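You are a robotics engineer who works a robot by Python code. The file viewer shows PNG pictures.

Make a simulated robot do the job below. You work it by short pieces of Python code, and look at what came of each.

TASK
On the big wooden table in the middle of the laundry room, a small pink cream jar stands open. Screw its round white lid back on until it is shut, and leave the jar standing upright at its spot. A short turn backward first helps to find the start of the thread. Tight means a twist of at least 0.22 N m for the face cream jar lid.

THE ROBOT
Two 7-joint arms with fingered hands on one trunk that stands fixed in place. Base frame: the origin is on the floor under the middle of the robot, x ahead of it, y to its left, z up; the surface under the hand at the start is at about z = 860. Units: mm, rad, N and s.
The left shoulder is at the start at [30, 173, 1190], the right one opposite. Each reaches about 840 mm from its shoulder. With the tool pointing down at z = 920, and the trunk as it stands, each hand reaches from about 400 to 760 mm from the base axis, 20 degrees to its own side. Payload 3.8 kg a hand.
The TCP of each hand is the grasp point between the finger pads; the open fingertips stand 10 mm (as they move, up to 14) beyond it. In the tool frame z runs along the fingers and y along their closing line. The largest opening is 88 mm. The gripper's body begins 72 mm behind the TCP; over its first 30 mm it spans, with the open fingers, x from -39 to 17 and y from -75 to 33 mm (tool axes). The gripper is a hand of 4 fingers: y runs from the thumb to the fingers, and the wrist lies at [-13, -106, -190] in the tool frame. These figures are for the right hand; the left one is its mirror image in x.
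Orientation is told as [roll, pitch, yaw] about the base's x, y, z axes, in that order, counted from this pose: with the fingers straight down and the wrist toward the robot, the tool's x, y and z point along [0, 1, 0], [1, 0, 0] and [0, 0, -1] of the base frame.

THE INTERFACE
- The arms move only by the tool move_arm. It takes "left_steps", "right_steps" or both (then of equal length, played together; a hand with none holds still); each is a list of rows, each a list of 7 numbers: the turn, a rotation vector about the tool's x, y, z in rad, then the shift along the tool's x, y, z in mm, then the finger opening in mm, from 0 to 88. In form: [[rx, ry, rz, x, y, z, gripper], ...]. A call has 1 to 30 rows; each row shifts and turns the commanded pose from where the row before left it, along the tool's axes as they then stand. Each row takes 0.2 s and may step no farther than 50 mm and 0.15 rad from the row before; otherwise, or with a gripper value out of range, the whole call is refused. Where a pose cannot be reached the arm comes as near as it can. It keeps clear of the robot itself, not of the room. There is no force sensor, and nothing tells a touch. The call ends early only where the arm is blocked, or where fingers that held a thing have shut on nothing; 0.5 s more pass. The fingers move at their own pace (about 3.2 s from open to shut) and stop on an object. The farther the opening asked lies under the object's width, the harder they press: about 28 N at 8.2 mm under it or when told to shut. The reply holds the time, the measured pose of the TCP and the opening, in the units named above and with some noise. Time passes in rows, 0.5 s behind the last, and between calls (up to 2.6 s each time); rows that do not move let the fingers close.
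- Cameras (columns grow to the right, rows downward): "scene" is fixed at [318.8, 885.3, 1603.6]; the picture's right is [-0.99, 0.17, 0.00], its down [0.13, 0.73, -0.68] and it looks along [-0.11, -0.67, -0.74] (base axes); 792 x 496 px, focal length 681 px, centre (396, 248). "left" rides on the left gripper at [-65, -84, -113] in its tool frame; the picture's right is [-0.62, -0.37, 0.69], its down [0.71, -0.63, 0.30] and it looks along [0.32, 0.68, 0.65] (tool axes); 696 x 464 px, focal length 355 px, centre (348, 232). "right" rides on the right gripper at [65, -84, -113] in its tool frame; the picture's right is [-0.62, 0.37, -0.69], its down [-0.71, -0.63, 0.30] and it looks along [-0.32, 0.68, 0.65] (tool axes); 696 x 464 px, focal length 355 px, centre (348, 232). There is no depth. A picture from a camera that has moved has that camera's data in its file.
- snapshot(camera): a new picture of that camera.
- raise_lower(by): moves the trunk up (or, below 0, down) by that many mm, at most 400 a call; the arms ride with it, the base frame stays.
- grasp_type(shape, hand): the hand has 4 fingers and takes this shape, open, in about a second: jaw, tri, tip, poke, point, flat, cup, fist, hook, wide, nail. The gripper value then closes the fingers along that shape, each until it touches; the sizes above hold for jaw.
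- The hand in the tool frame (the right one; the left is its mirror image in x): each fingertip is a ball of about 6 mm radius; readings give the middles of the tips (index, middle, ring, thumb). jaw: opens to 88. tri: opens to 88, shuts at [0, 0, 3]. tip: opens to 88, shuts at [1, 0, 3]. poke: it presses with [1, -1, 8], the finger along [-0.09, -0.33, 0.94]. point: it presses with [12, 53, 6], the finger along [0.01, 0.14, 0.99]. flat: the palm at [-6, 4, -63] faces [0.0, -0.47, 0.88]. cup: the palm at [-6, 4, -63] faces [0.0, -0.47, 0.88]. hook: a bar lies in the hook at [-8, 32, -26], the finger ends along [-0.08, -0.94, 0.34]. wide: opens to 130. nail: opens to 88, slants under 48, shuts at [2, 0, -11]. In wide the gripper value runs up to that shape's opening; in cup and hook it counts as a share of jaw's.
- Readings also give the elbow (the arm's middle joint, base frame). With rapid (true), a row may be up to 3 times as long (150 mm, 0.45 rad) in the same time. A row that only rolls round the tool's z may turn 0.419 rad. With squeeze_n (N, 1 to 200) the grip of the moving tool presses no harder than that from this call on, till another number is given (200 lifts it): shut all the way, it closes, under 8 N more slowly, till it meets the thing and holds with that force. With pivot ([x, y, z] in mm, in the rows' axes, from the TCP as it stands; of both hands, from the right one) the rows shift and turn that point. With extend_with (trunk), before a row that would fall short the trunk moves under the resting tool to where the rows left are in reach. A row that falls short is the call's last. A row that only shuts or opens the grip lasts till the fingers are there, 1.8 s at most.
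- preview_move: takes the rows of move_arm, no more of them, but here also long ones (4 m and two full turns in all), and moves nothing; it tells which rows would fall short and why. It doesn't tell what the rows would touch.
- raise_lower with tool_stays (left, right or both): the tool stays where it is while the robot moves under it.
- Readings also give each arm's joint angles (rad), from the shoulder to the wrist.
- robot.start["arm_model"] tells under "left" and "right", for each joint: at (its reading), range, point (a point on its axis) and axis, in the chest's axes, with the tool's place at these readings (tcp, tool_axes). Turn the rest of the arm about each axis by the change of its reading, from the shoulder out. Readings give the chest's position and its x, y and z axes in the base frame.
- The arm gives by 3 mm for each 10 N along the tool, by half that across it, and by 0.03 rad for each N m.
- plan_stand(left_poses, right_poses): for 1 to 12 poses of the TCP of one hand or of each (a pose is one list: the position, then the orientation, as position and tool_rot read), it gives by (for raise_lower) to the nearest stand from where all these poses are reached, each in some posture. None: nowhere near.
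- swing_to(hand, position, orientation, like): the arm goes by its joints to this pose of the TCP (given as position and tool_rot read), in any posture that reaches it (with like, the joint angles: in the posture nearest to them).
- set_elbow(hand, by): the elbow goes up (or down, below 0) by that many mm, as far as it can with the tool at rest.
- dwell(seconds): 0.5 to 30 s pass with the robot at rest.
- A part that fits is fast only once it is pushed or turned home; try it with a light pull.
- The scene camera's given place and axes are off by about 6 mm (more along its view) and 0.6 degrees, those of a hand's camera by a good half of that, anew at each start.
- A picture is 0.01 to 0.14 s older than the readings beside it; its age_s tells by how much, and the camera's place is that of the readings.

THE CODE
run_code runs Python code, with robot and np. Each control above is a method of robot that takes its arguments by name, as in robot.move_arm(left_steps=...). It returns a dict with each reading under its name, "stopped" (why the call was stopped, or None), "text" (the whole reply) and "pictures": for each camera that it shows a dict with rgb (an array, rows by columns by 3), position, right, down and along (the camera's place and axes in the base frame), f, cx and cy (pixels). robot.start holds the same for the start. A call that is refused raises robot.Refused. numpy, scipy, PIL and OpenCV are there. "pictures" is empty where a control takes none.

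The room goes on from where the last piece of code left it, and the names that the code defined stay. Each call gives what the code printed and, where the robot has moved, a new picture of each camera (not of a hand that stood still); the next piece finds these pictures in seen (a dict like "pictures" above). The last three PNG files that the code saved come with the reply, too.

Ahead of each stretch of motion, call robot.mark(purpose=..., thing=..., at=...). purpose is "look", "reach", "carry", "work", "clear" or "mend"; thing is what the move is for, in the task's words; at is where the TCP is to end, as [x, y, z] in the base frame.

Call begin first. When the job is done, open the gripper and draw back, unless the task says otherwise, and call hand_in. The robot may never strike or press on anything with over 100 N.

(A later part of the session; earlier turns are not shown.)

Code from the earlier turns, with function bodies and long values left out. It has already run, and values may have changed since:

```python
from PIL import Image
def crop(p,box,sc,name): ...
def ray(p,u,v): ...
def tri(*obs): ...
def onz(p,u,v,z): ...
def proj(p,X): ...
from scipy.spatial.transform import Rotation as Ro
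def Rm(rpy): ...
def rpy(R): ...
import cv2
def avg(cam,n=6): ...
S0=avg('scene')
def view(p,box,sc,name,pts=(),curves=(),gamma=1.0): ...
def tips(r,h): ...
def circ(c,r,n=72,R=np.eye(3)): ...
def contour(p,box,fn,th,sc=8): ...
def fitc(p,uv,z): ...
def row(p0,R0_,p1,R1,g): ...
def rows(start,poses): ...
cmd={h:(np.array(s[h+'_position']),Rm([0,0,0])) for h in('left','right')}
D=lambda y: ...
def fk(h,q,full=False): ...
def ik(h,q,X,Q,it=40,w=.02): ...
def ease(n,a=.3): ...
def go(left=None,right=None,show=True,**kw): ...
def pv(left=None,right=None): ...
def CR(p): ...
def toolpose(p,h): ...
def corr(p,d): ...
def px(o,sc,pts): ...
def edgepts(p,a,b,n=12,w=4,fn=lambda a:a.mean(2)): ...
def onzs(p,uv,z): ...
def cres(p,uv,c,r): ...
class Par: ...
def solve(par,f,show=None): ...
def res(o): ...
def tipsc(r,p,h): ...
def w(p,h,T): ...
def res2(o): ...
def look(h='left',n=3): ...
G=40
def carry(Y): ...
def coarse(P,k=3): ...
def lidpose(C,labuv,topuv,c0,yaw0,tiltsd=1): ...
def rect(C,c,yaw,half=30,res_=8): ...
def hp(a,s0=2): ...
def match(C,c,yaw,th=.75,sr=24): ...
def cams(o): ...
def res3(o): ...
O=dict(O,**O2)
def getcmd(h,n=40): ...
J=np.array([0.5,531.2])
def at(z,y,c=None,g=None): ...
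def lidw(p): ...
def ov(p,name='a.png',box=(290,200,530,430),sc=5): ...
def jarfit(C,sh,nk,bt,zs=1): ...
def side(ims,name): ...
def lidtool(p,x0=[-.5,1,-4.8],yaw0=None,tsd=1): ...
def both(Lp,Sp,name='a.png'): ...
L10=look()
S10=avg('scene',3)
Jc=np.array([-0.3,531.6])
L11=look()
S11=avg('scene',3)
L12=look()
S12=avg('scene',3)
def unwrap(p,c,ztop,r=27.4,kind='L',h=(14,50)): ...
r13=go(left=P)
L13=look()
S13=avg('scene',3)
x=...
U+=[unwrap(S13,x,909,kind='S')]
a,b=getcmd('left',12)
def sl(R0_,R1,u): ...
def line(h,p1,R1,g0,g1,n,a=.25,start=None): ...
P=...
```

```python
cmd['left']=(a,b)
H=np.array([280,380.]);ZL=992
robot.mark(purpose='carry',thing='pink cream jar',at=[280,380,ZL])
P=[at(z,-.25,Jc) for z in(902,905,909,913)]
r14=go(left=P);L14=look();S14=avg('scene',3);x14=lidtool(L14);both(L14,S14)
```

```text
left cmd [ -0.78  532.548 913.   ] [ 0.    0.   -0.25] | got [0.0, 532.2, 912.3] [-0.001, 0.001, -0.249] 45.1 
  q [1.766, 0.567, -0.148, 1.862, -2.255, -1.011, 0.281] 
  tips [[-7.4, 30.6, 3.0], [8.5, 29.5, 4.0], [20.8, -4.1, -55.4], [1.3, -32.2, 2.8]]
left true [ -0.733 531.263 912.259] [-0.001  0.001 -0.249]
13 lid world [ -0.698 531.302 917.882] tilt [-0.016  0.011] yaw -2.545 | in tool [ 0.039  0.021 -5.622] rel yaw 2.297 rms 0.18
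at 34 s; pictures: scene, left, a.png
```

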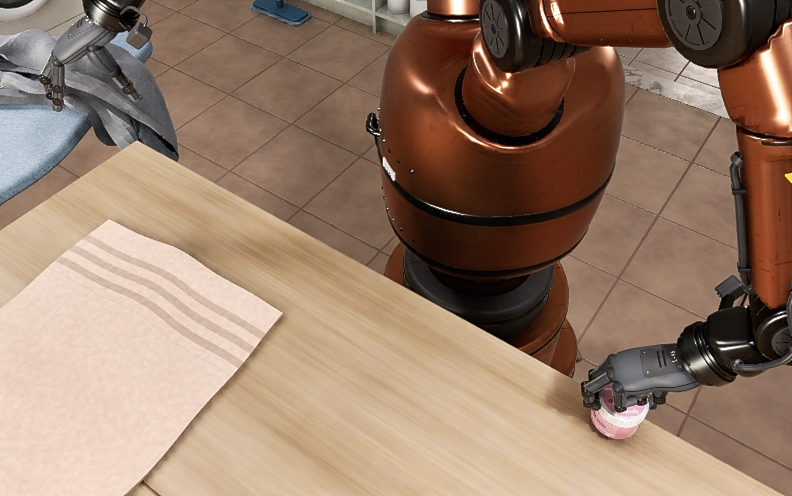

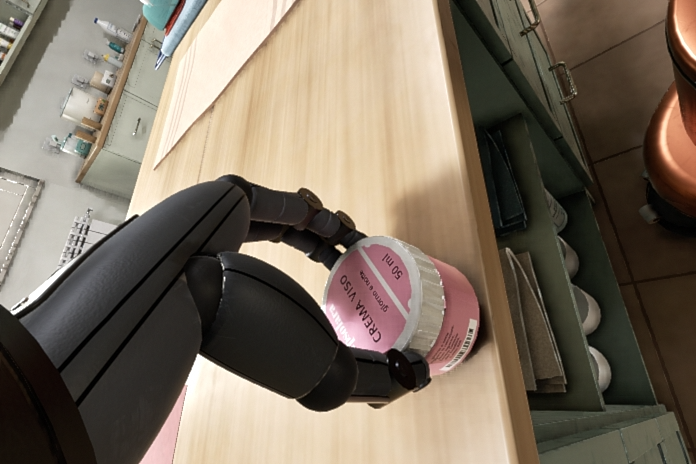

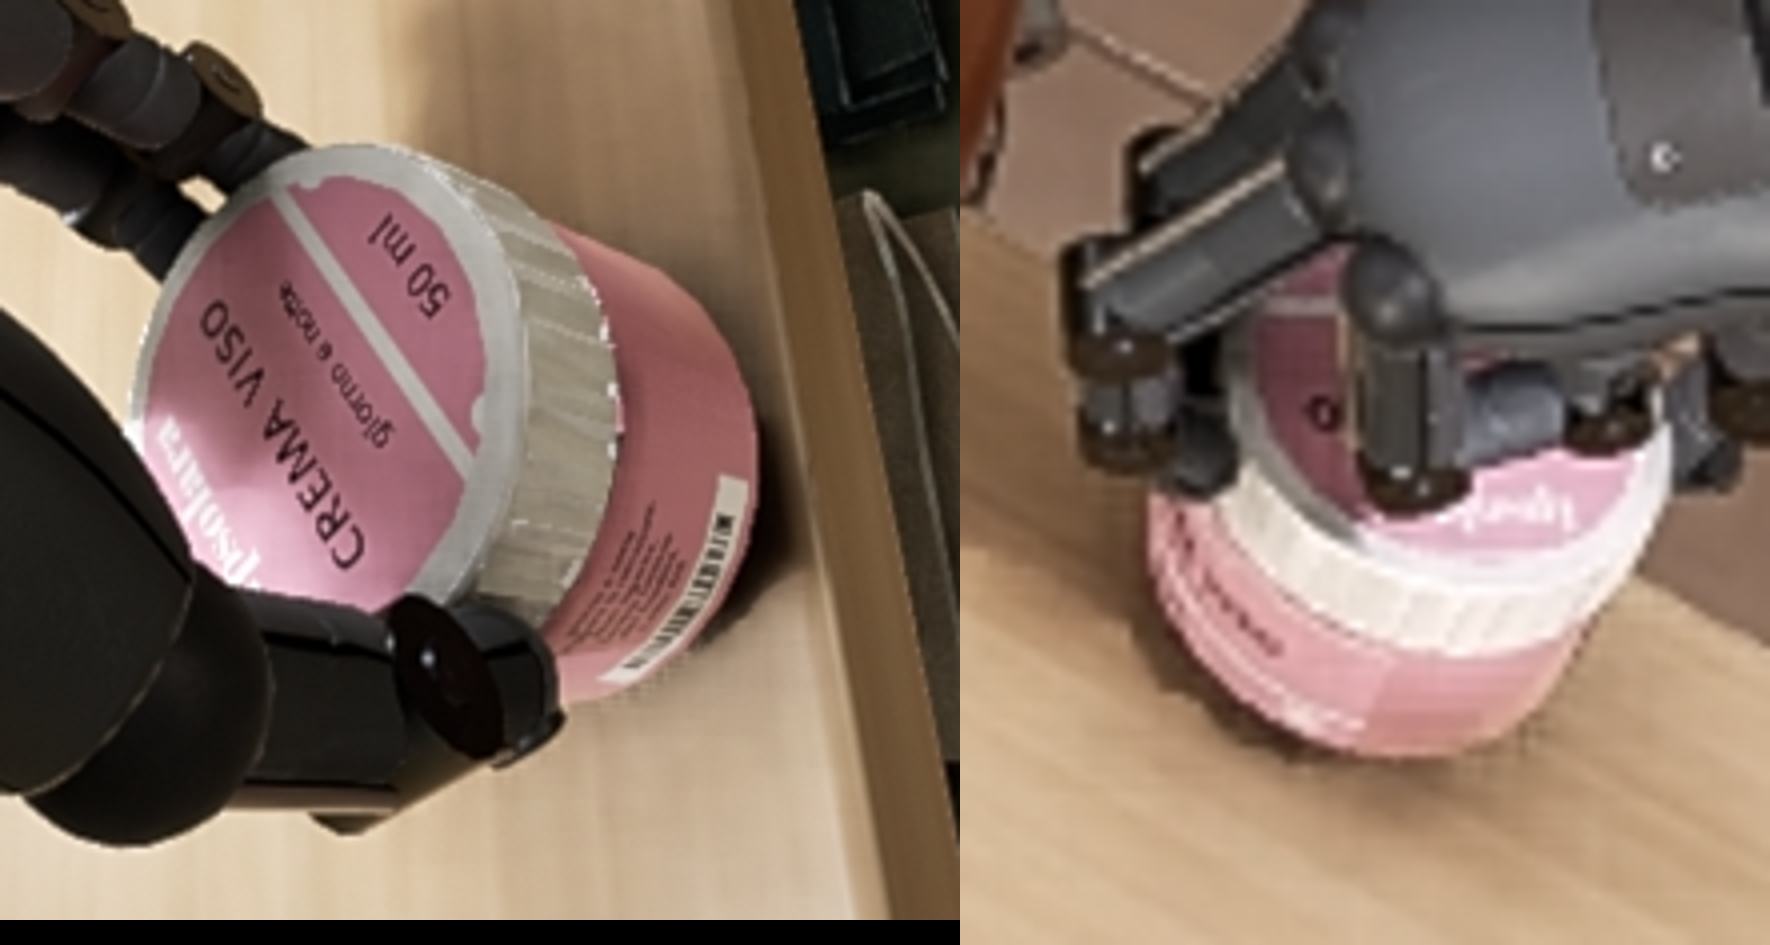

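```python
OFF=np.zeros(3)
RR=Rm([np.pi/2,0,.65]);pg=np.r_[H,965.];pre=pg-RR[:,2]*65
n=16
PR=line('right',pre,RR,88,84,n,.25)
p0=cmd['left'][0];p1=np.r_[H,ZL]
PL=[(np.r_[(p0+(p1-p0)*u)[:2],p0[2]+(p1[2]-p0[2])*(1-(1-u)**2)],D(-.25),G) for u in ease(n,.35)]
print(np.linalg.norm(np.array(rows(cmd['right'],PR))[:,:3],axis=1).max())
pv(left=PL,right=PR)
PR2=line('right',pg,RR,84,84,4,start=(pre,RR))
pv(left=PL+[at(ZL,y,H) for y in(-.25,-.25,-.25,-.25,-.5,-.8,-1.1,-1.4)],right=PR+PR2+[PR2[-1]]*4)
for h,P in(('left',PL),('right',PR+PR2)):
    q=r14[h+'_joint angles']
    for i,(X,Q,_) in enumerate(P):
        q,e=ik(h,q,X,Q,12);W=fk(h,q,True)[2]
        if i%3==0 or i==len(P)-1: print(h,q,round(e,3),W[3].round(),W[5].round())
```

```text
0.13938553368885945
every row is in reach
left fingertips at the last pose, as now bent (base frame): [[308.0, 366.0, 989.0], [311.0, 380.0, 988.0], [282.0, 401.0, 1048.0], [250.0, 389.0, 990.0]]
right fingertips at the last pose, as now bent (base frame): [[357.0, 360.0, 970.0], [357.0, 361.0, 956.0], [359.0, 359.0, 942.0], [279.0, 299.0, 965.0]]
every row is in reach
left fingertips at the last pose, as now bent (base frame): [[279.0, 349.0, 989.0], [293.0, 352.0, 988.0], [300.0, 387.0, 1048.0], [276.0, 412.0, 990.0]]
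right fingertips at the last pose, as now bent (base frame): [[318.0, 411.0, 970.0], [318.0, 413.0, 956.0], [320.0, 410.0, 942.0], [240.0, 351.0, 965.0]]
left [ 1.744  0.558 -0.172  1.872 -2.245 -1.019  0.277] 0.0 [ -11.  445. 1362.] [ -98.  570. 1104.]
left [ 1.634  0.461 -0.213  2.007 -2.193 -0.971  0.278] 0.0 [  11.  430. 1388.] [ -62.  550. 1123.]
left [ 1.455  0.287 -0.186  2.226 -2.109 -0.827  0.344] 0.0 [  38.  393. 1429.] [  13.  509. 1154.]
left [ 1.265  0.175 -0.086  2.371 -1.968 -0.641  0.438] 0.0 [  54.  362. 1453.] [  94.  465. 1174.]
left [ 1.113  0.164  0.03   2.415 -1.786 -0.477  0.474] 0.0 [  69.  354. 1457.] [ 159.  430. 1181.]
left [ 1.06   0.178  0.067  2.414 -1.705 -0.422  0.465] 0.0 [  77.  354. 1455.] [ 180.  418. 1182.]
right [-0.494  0.901  0.006  1.468 -1.134  0.608  1.295] 0.0 [ 271. -110. 1397.] [ 476.   60. 1259.]
right [-0.435  0.862  0.075  1.616 -1.101  0.377  1.357] 0.0 [ 272. -128. 1402.] [ 453.   47. 1240.]
right [-0.386  0.907  0.096  1.78  -1.086 -0.075  1.454] 0.0 [ 284. -132. 1388.] [ 423.   36. 1182.]
right [-0.329  1.103  0.145  1.817 -1.051 -0.514  1.42 ] 0.0 [ 315. -116. 1333.] [ 395.   48. 1095.]
right [-0.262  1.429  0.26   1.675 -1.186 -0.825  1.437] 0.0 [ 340.  -91. 1233.] [364.  88. 994.]
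right [-0.267  1.581  0.294  1.559 -1.268 -0.937  1.482] 0.0 [ 338.  -72. 1188.] [350. 113. 952.]
right [-0.357  1.642  0.35   1.524 -1.154 -0.905  1.398] 0.0 [ 325.  -39. 1180.] [317. 156. 952.]
right [-0.377  1.654  0.359  1.513 -1.13  -0.9    1.384] 0.0 [ 321.  -32. 1178.] [311. 165. 952.]
at 34 s; pictures: scene
```

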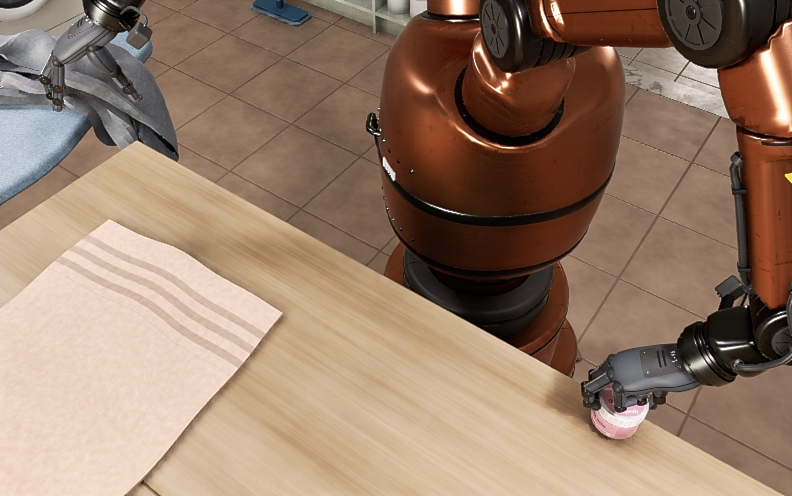

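```python
ZL=1005;pg=np.r_[H,ZL-27.];pre=pg-RR[:,2]*65
PR=line('right',pre,RR,88,84,n,.25)
p1=np.r_[H,ZL]
PL=[(np.r_[(p0+(p1-p0)*u)[:2],p0[2]+(p1[2]-p0[2])*(1-(1-u)**2)],D(-.25),G) for u in ease(n,.35)]
t=robot.preview_move(left_steps=rows(cmd['left'],PL),right_steps=rows(cmd['right'],PR))['text'];print(t)
if t.startswith('every'):
    robot.mark(purpose='carry',thing='pink cream jar',at=[280,380,ZL])
    r15=go(left=PL,right=PR);L15=look();R15=look('right');S15=avg('scene',3);x15=lidtool(L15)
    def jarc(x):
        R=Ro.from_rotvec([x[3],x[4],0]).as_matrix()
        return [circ(x[:3]-R[:,2]*d,r,R=R) for d,r in((1.2,27.8),(16.6,28.1),(45,27.3))]
    view(corr(R15,O['R']),(100,150,460,464),3,'a.png',curves=jarc(x15))
    view(corr(S15,O['S']),(230,130,430,330),5,'b.png',curves=jarc(x15),pts=[(x,6) for x in tipsc(r15,R15,'right')])
```

```text
every row is in reach
left fingertips at the last pose, as now bent (base frame): [[308.0, 366.0, 1002.0], [311.0, 380.0, 1001.0], [282.0, 401.0, 1061.0], [250.0, 389.0, 1003.0]]
right fingertips at the last pose, as now bent (base frame): [[357.0, 360.0, 983.0], [357.0, 361.0, 969.0], [359.0, 359.0, 955.0], [279.0, 299.0, 978.0]]
left cmd [ 280.  380. 1005.] [ 0.    0.   -0.25] | got [280.0, 380.7, 1005.6] [-0.001, 0.001, -0.249] 45.4 
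  q [1.19, 0.134, 0.216, 2.416, -1.812, -0.407, 0.585] 
  tips [[-7.4, 30.6, 3.0], [7.4, 30.0, 4.2], [20.8, -4.1, -55.4], [0.0, -32.0, 2.6]]
right cmd [319.337 328.255 978.   ] [1.571 0.    0.65 ] | got [318.6, 327.9, 978.4] [1.574, 0.003, 0.652] 78.8 
  q [-0.244, 1.555, 0.33, 1.59, -1.274, -0.904, 1.473] 
  tips [[4.7, 48.1, 2.1], [-9.2, 48.1, 2.9], [-22.9, 48.9, 0.3], [-0.5, -48.9, 0.9]]
left true [ 279.964  379.429 1004.859] [-0.001  0.002 -0.25 ]
right true [319.628 328.181 977.695] [1.574 0.002 0.65 ]
13 lid world [ 279.691  378.908 1010.618] tilt [-0.033  0.018] yaw -2.525 | in tool [-0.577 -0.148 -5.759] rel yaw 2.275 rms 0.26
at 38 s; pictures: scene, right, left, a.png, b.png
```

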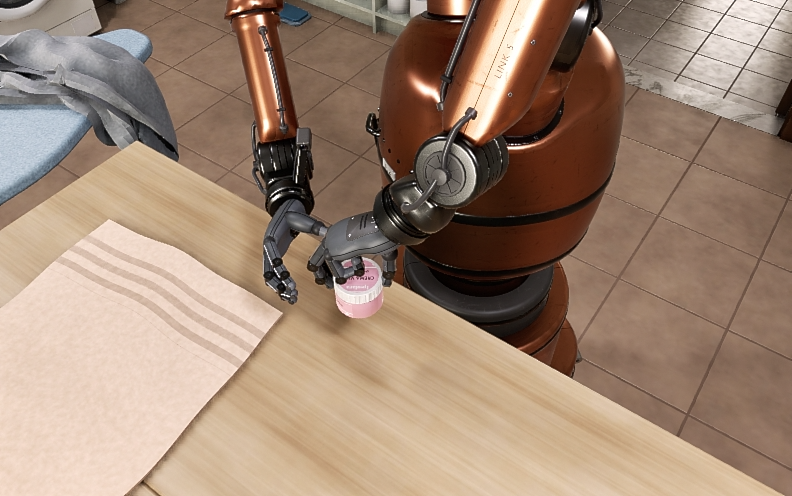

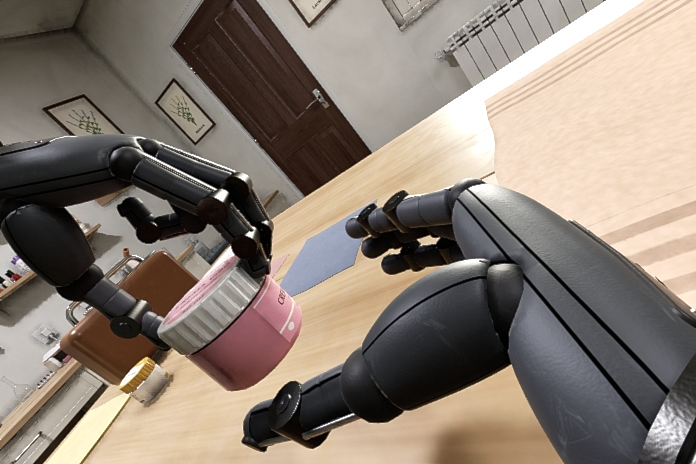

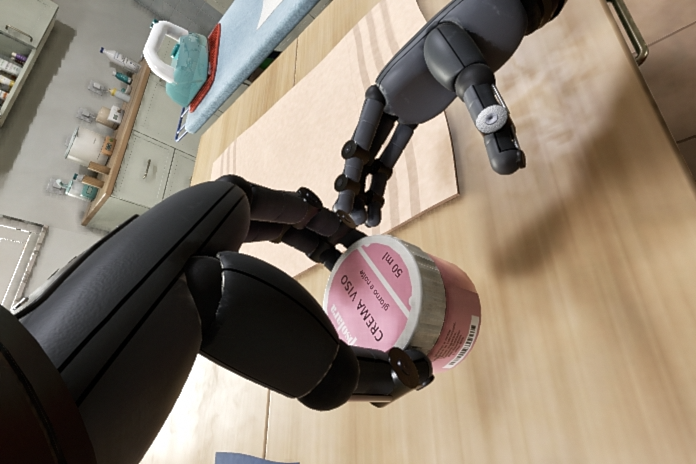

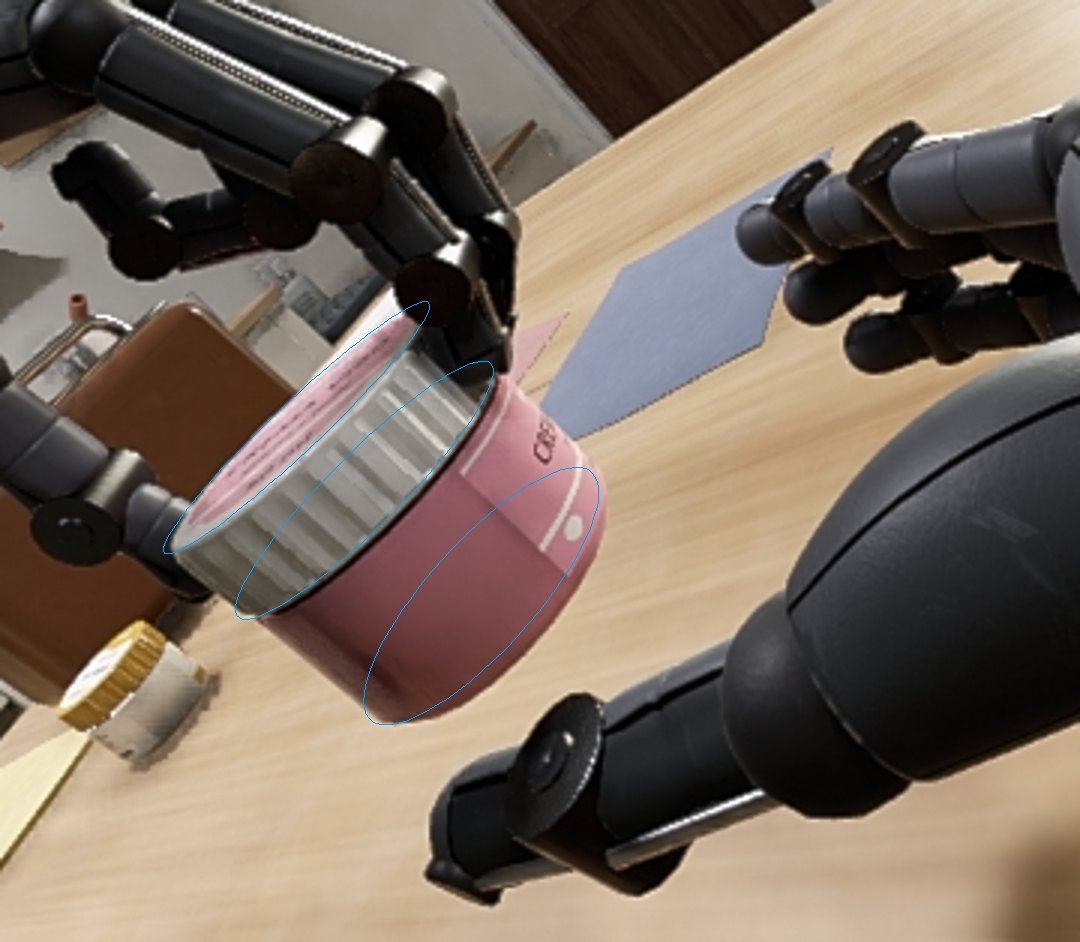

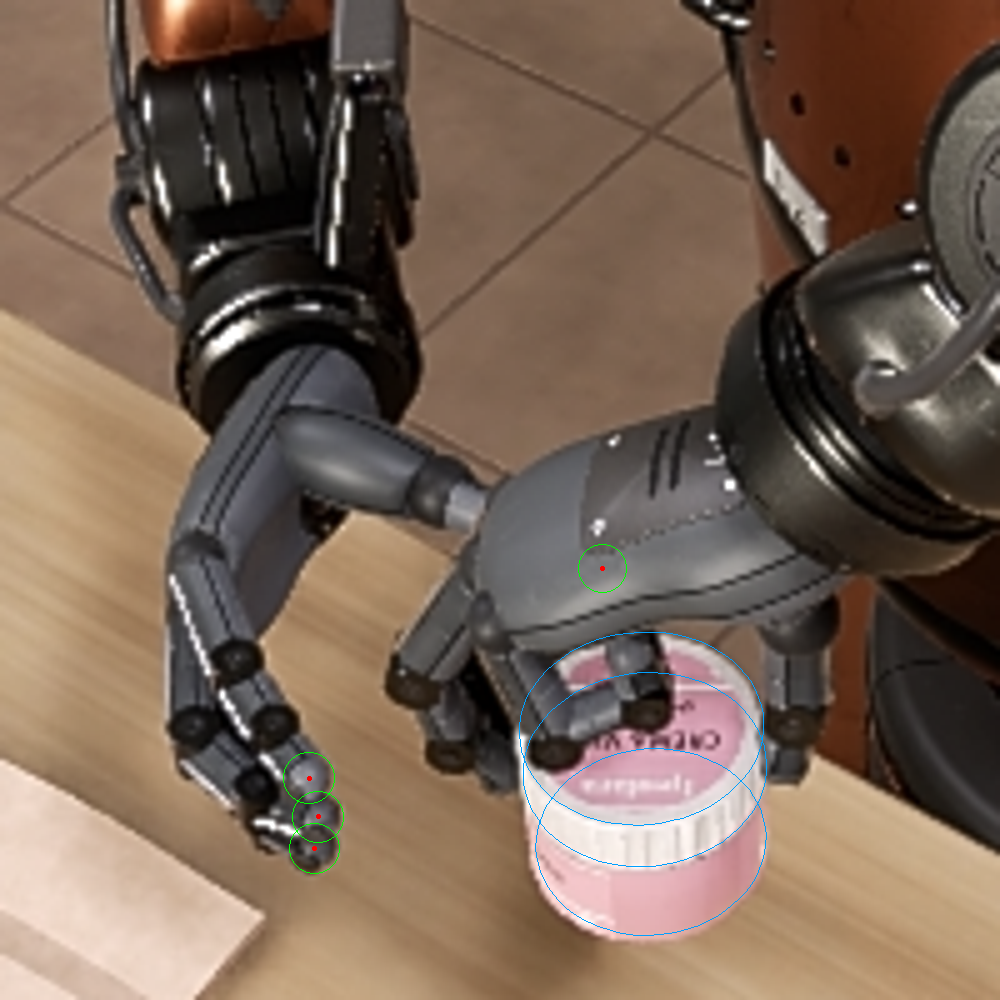

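```python
cj=x15[:3]-32*np.array([x15[4],-x15[3],1]);print(cj)
pg=np.r_[cj[:2],978.]-1.5*RR[:,2]
robot.mark(purpose='reach',thing='pink cream jar',at=[float(v) for v in pg])
PR=line('right',pg,RR,84,72,7,.4)
pv(right=PR)
r16=go(right=PR);L16=look();R16=look('right');S16=avg('scene',3);x16=lidtool(L16)
def three(Lp,Rp,Sp,name='a.png'):
    side([view(Lp,(290,170,560,440),3,None,gamma=.8),view(Rp,(170,150,440,440),3,None,gamma=.8),view(Sp,(300,230,410,350),5,None)],name)
three(L16,R16,S16)
```

```text
[279.131 377.849 978.618]
every row is in reach
right fingertips at the last pose, as now bent (base frame): [[317.0, 407.0, 983.0], [316.0, 408.0, 969.0], [318.0, 406.0, 955.0], [240.0, 348.0, 978.0]]
right cmd [280.039 376.655 978.   ] [1.571 0.    0.65 ] | got [279.8, 377.4, 977.5] [1.573, 0.003, 0.65] 71.2 
  q [-0.34, 1.63, 0.401, 1.557, -1.136, -0.866, 1.354] 
  tips [[5.0, 40.7, 4.3], [-8.7, 40.8, 2.7], [-23.3, 43.6, -0.2], [0.6, -39.2, 2.8]]
left true [ 279.678  379.757 1004.781] [-0.001  0.002 -0.25 ]
right true [277.993 376.601 977.818] [1.574 0.004 0.648]
13 lid world [ 279.414  379.239 1010.531] tilt [-0.033  0.017] yaw -2.525 | in tool [-0.571 -0.141 -5.749] rel yaw 2.275 rms 0.25
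at 40 s; pictures: scene, right
```

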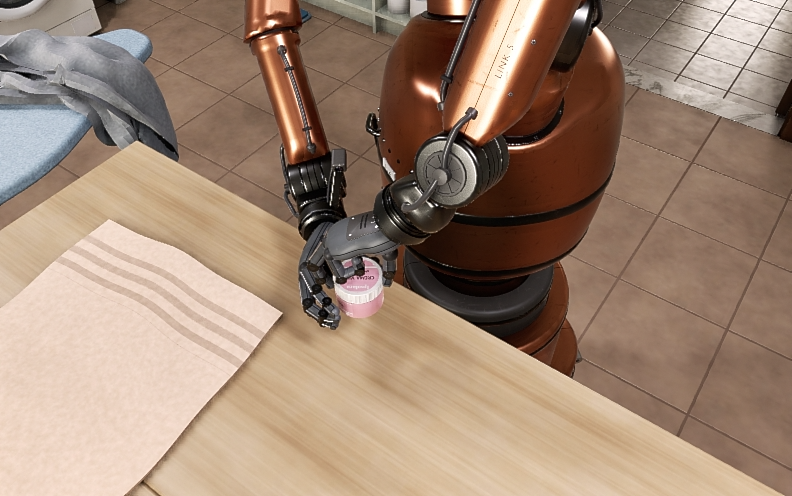

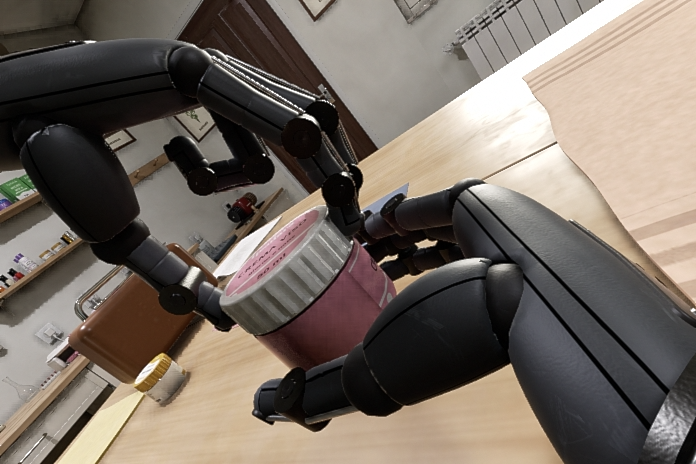

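```python
r17=go(right=[(pg,RR,40)],squeeze_n=24);L17=look();R17=look('right');S17=avg('scene',3);x17=lidtool(L17)
three(L16,R16,S16,'p.png');three(L17,R17,S17,'q.png');print(r17['text'])
```

```text
right cmd [280.039 376.655 978.   ] [1.571 0.    0.65 ] | got [279.8, 377.2, 977.7] [1.572, 0.001, 0.655] 44.1 
  q [-0.34, 1.63, 0.401, 1.557, -1.138, -0.866, 1.356] 
  tips [[4.9, 31.3, 3.0], [-10.1, 31.1, 2.7], [-22.5, 24.5, 0.6], [-0.3, -30.4, 3.2]]
left true [ 279.895  379.672 1004.712] [-0.001  0.002 -0.252]
right true [278.022 376.419 977.963] [1.574 0.003 0.65 ]
13 lid world [ 279.718  379.38  1010.505] tilt [-0.048  0.02 ] yaw -2.542 | in tool [-0.331 -0.109 -5.793] rel yaw 2.29 rms 0.21
time_s: 40.9
left_position: [279.9, 380.9, 1005.5]
left_tool_rot: [-0.001, 0.001, -0.251]
left_opening: 45.4
left_shape: tri
left_fingertips: [[-8.3, 29.9, 2.9], [7.4, 30.0, 4.2], [20.8, -4.1, -55.4], [0.0, -32.0, 2.6]]
left_joint angles: [1.192, 0.136, 0.215, 2.414, -1.813, -0.408, 0.583]
left_elbow: [64.9, 347.1, 1464.0]
right_position: [279.8, 377.2, 977.7]
right_tool_rot: [1.572, 0.001, 0.655]
right_opening: 44.1
right_shape: jaw
right_fingertips: [[4.9, 31.3, 3.0], [-10.1, 31.1, 2.7], [-22.5, 24.5, 0.6], [-0.3, -30.4, 3.2]]
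right_joint angles: [-0.34, 1.63, 0.401, 1.557, -1.138, -0.866, 1.356]
right_elbow: [327.5, -44.3, 1182.0]
right joints allow a turn about the tool's z of: [0.698, -1.222]
trunk travel left (down, up): [-198.0, 392.0]
chest position: [0.4, 0.1, 1190.0]
chest axes: [[1.0, 0.0, -0.0002], [0.0, 1.0, -0.0002], [0.0002, 0.0002, 1.0]]
at 41 s; pictures: scene, right
```

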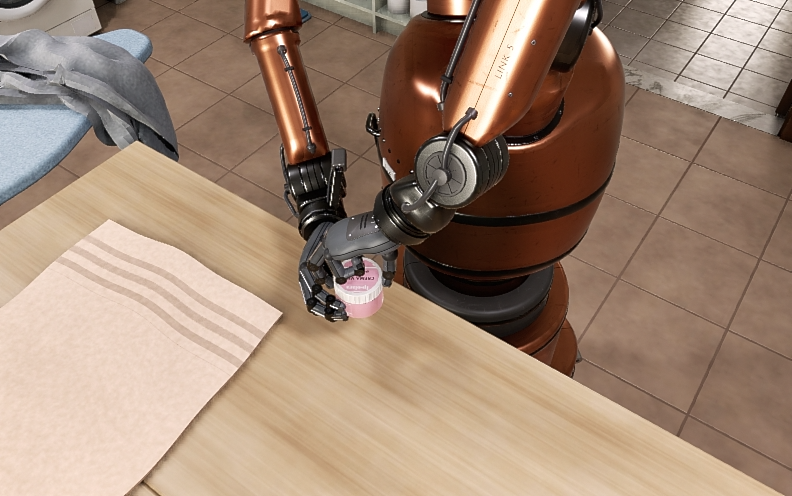

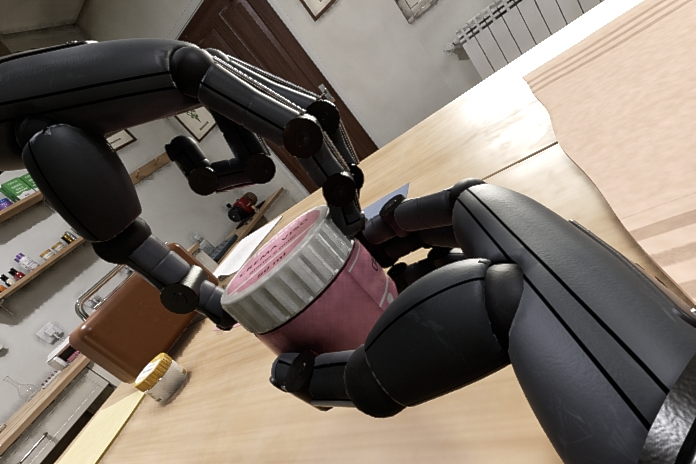

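```python
def three(Lp,Rp,Sp,name='a.png'):
    side([view(Lp,(300,180,540,430),3,None,gamma=.8),view(Rp,(190,170,430,420),3,None,gamma=.8),view(Sp,(295,240,405,340),4,None)],name)
three(L17,R17,S17,'a.png')
```

```text
at 41 s; pictures: a.png
```

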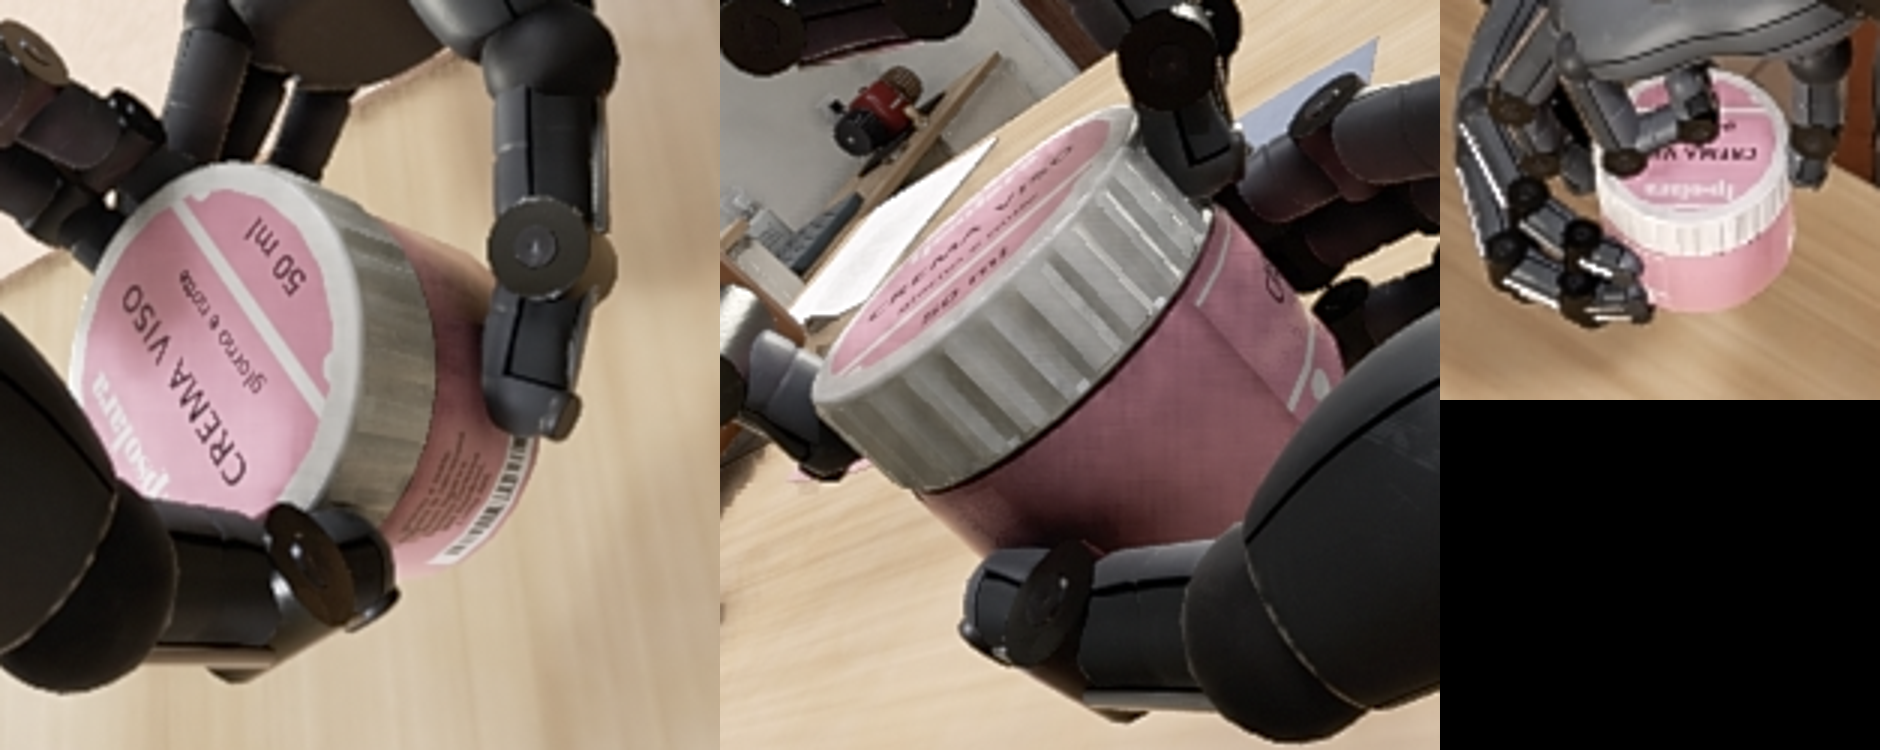

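```python
def unwrap2(p,x,kind,r=27.6,h=(0,48),a0=-180,a1=180,ppd=6):
    C=corr(p,O[kind]);A=np.radians(np.arange(a0,a1,1/ppd));Zs=-np.arange(*h,.25)
    R=(Ro.from_rotvec([x[3],x[4],0])*Ro.from_rotvec([0,0,x[5]])).as_matrix()
    P=np.stack(np.broadcast_arrays(r*np.cos(A)[None],r*np.sin(A)[None],Zs[:,None]),-1)@R.T+x[:3]
    uv=proj(C,P)-.5
    im=cv2.remap(np.asarray(C['rgb'],np.float32),uv[...,0].astype(np.float32),uv[...,1].astype(np.float32),cv2.INTER_CUBIC)
    im=np.clip(im,0,255).astype(np.uint8);im[:8,::10*ppd]=255
    return im
def strips(sets,name='b.png'):
    Image.fromarray(np.vstack([np.hstack([unwrap2(Lp,x,'L',a0=-70,a1=50,ppd=8),unwrap2(Rp,x,'R',a0=30,a1=150,ppd=8)]) for Lp,Rp,x in sets])).save(name)
ax=np.array([x17[4],-x17[3],1]);ax/=np.linalg.norm(ax)
def twist(d,n):
    p,R=cmd['left'];return [(p,Ro.from_rotvec(ax*d*u).as_matrix()@R,G) for u in ease(n,.3)]
robot.mark(purpose='work',thing='round white lid',at=[280,380,ZL])
P=twist(-.3,6);pv(left=P)
r18=go(left=P);L18=look();R18=look('right');S18=avg('scene',3);x18=lidtool(L18)
print(r18['right_tool_rot'],r18['right_fingertips'])
three(L18,R18,S18);strips([(L17,R17,x17),(L18,R18,x18)])
```

```text
every row is in reach
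left fingertips at the last pose, as now bent (base frame): [[302.0, 357.0, 1002.0], [310.0, 370.0, 1001.0], [287.0, 400.0, 1061.0], [253.0, 397.0, 1003.0]]
left cmd [ 280.  380. 1005.] [ 0.    -0.016 -0.55 ] | got [280.4, 380.8, 1005.1] [-0.003, -0.01, -0.548] 46.9 
  q [1.148, 0.19, 0.162, 2.295, -2.224, -0.564, 0.731] 
  tips [[-5.8, 29.2, 2.6], [8.1, 29.6, 2.7], [20.8, -4.1, -55.4], [-4.0, -31.8, 3.3]]
left true [ 280.016  378.056 1004.741] [-0.004 -0.012 -0.548]
right true [279.099 377.088 977.893] [1.574 0.002 0.643]
12 lid world [ 278.423  376.55  1010.614] tilt [-0.05   0.016] yaw -2.728 | in tool [-2.138 -0.505 -5.871] rel yaw 2.18 rms 0.51
[1.574, 0.003, 0.644] [[4.0, 30.0, 3.0], [-9.0, 28.7, 3.2], [-22.8, 22.8, -0.4], [0.0, -30.7, 3.1]]
at 43 s; pictures: scene, left, a.png, b.png
```

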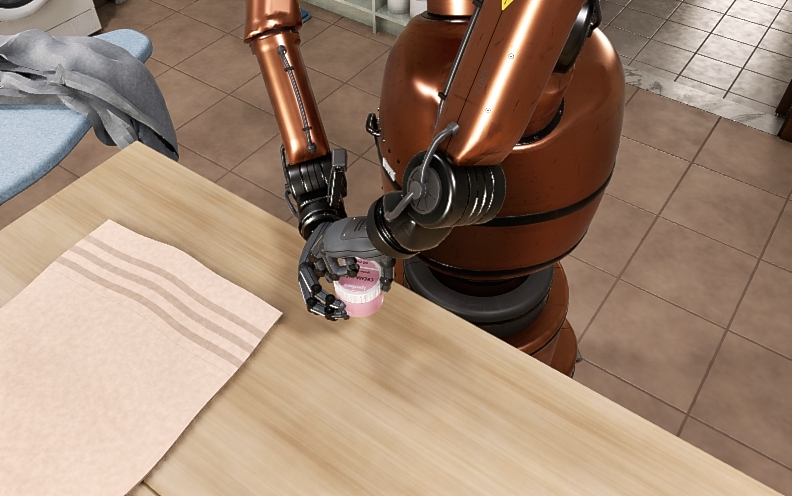

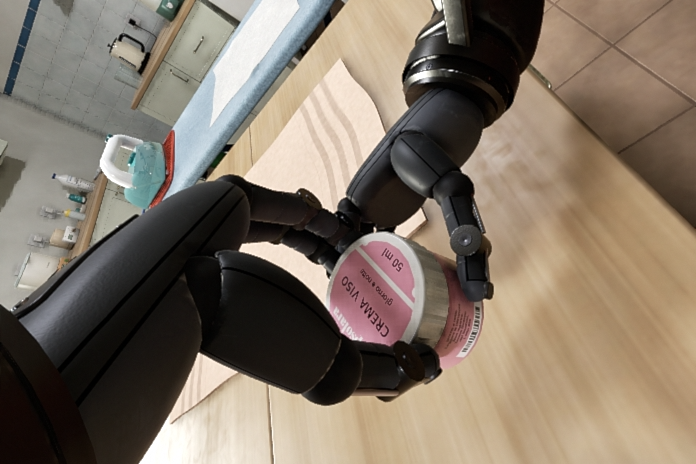

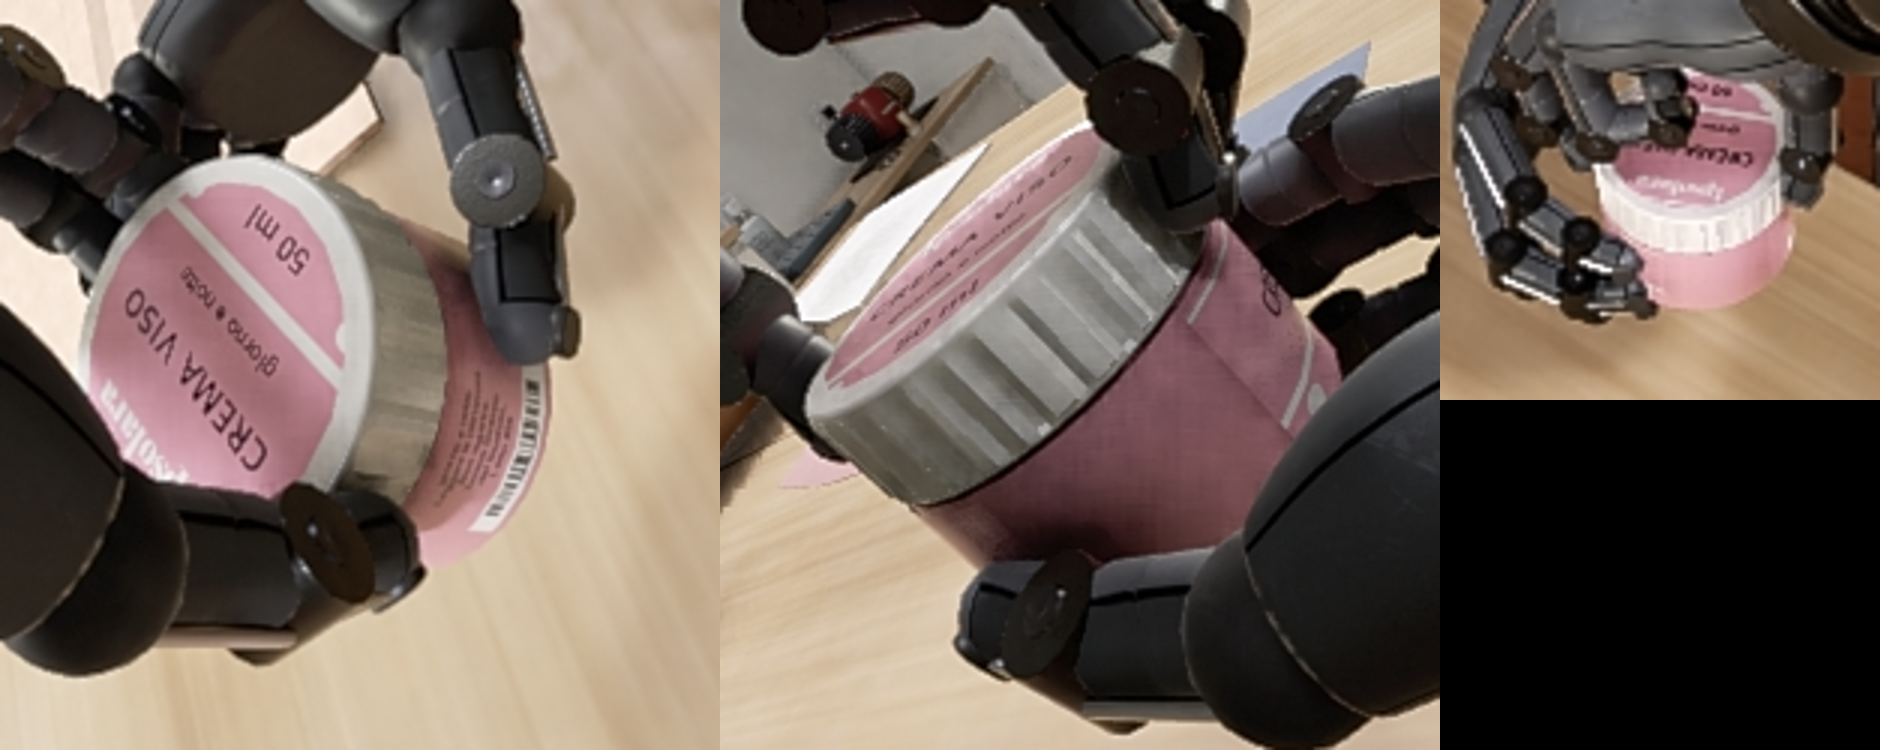

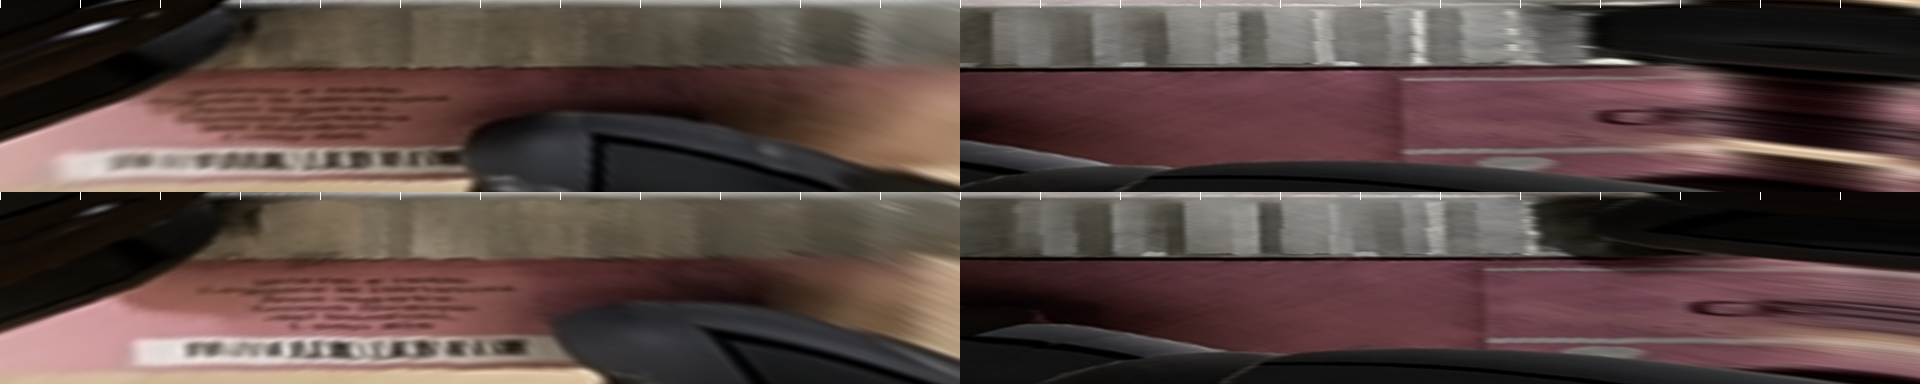

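```python
P=twist(-.22,5);pv(left=P)
r19=go(left=P,squeeze_n=26);L19=look();R19=look('right');S19=avg('scene',3);x19=lidtool(L19,[-2.5,-.5,-5.9],2.13)
print(r19['right_tool_rot'],r19['right_fingertips'])
three(L19,R19,S19);strips([(L17,R17,x17),(L18,R18,x18),(L19,R19,x19)])
```

```text
every row is in reach
left fingertips at the last pose, as now bent (base frame): [[298.0, 355.0, 1003.0], [307.0, 365.0, 1003.0], [291.0, 399.0, 1061.0], [255.0, 399.0, 1001.0]]
left cmd [ 280.  380. 1005.] [ 0.003 -0.027 -0.769] | got [280.4, 380.0, 1004.9] [-0.001, -0.027, -0.768] 46.1 
  q [1.171, 0.237, 0.199, 2.208, -2.436, -0.679, 0.752] 
  tips [[-7.3, 30.6, 2.6], [7.0, 29.7, 3.5], [20.8, -4.1, -55.4], [-0.9, -31.3, 3.0]]
left true [ 278.798  379.978 1003.507] [ 0.001 -0.026 -0.768]
right true [279.169 376.169 978.046] [1.574 0.003 0.64 ]
14 lid world [ 277.662  379.254 1008.97 ] tilt [-0.061  0.011] yaw -2.989 | in tool [-1.302 -0.172 -5.471] rel yaw 2.221 rms 0.28
[1.575, 0.004, 0.638] [[4.7, 31.0, 2.5], [-9.1, 30.5, 2.9], [-22.8, 22.8, -0.4], [0.3, -31.1, 3.0]]
at 44 s; pictures: scene, left, a.png, b.png
```

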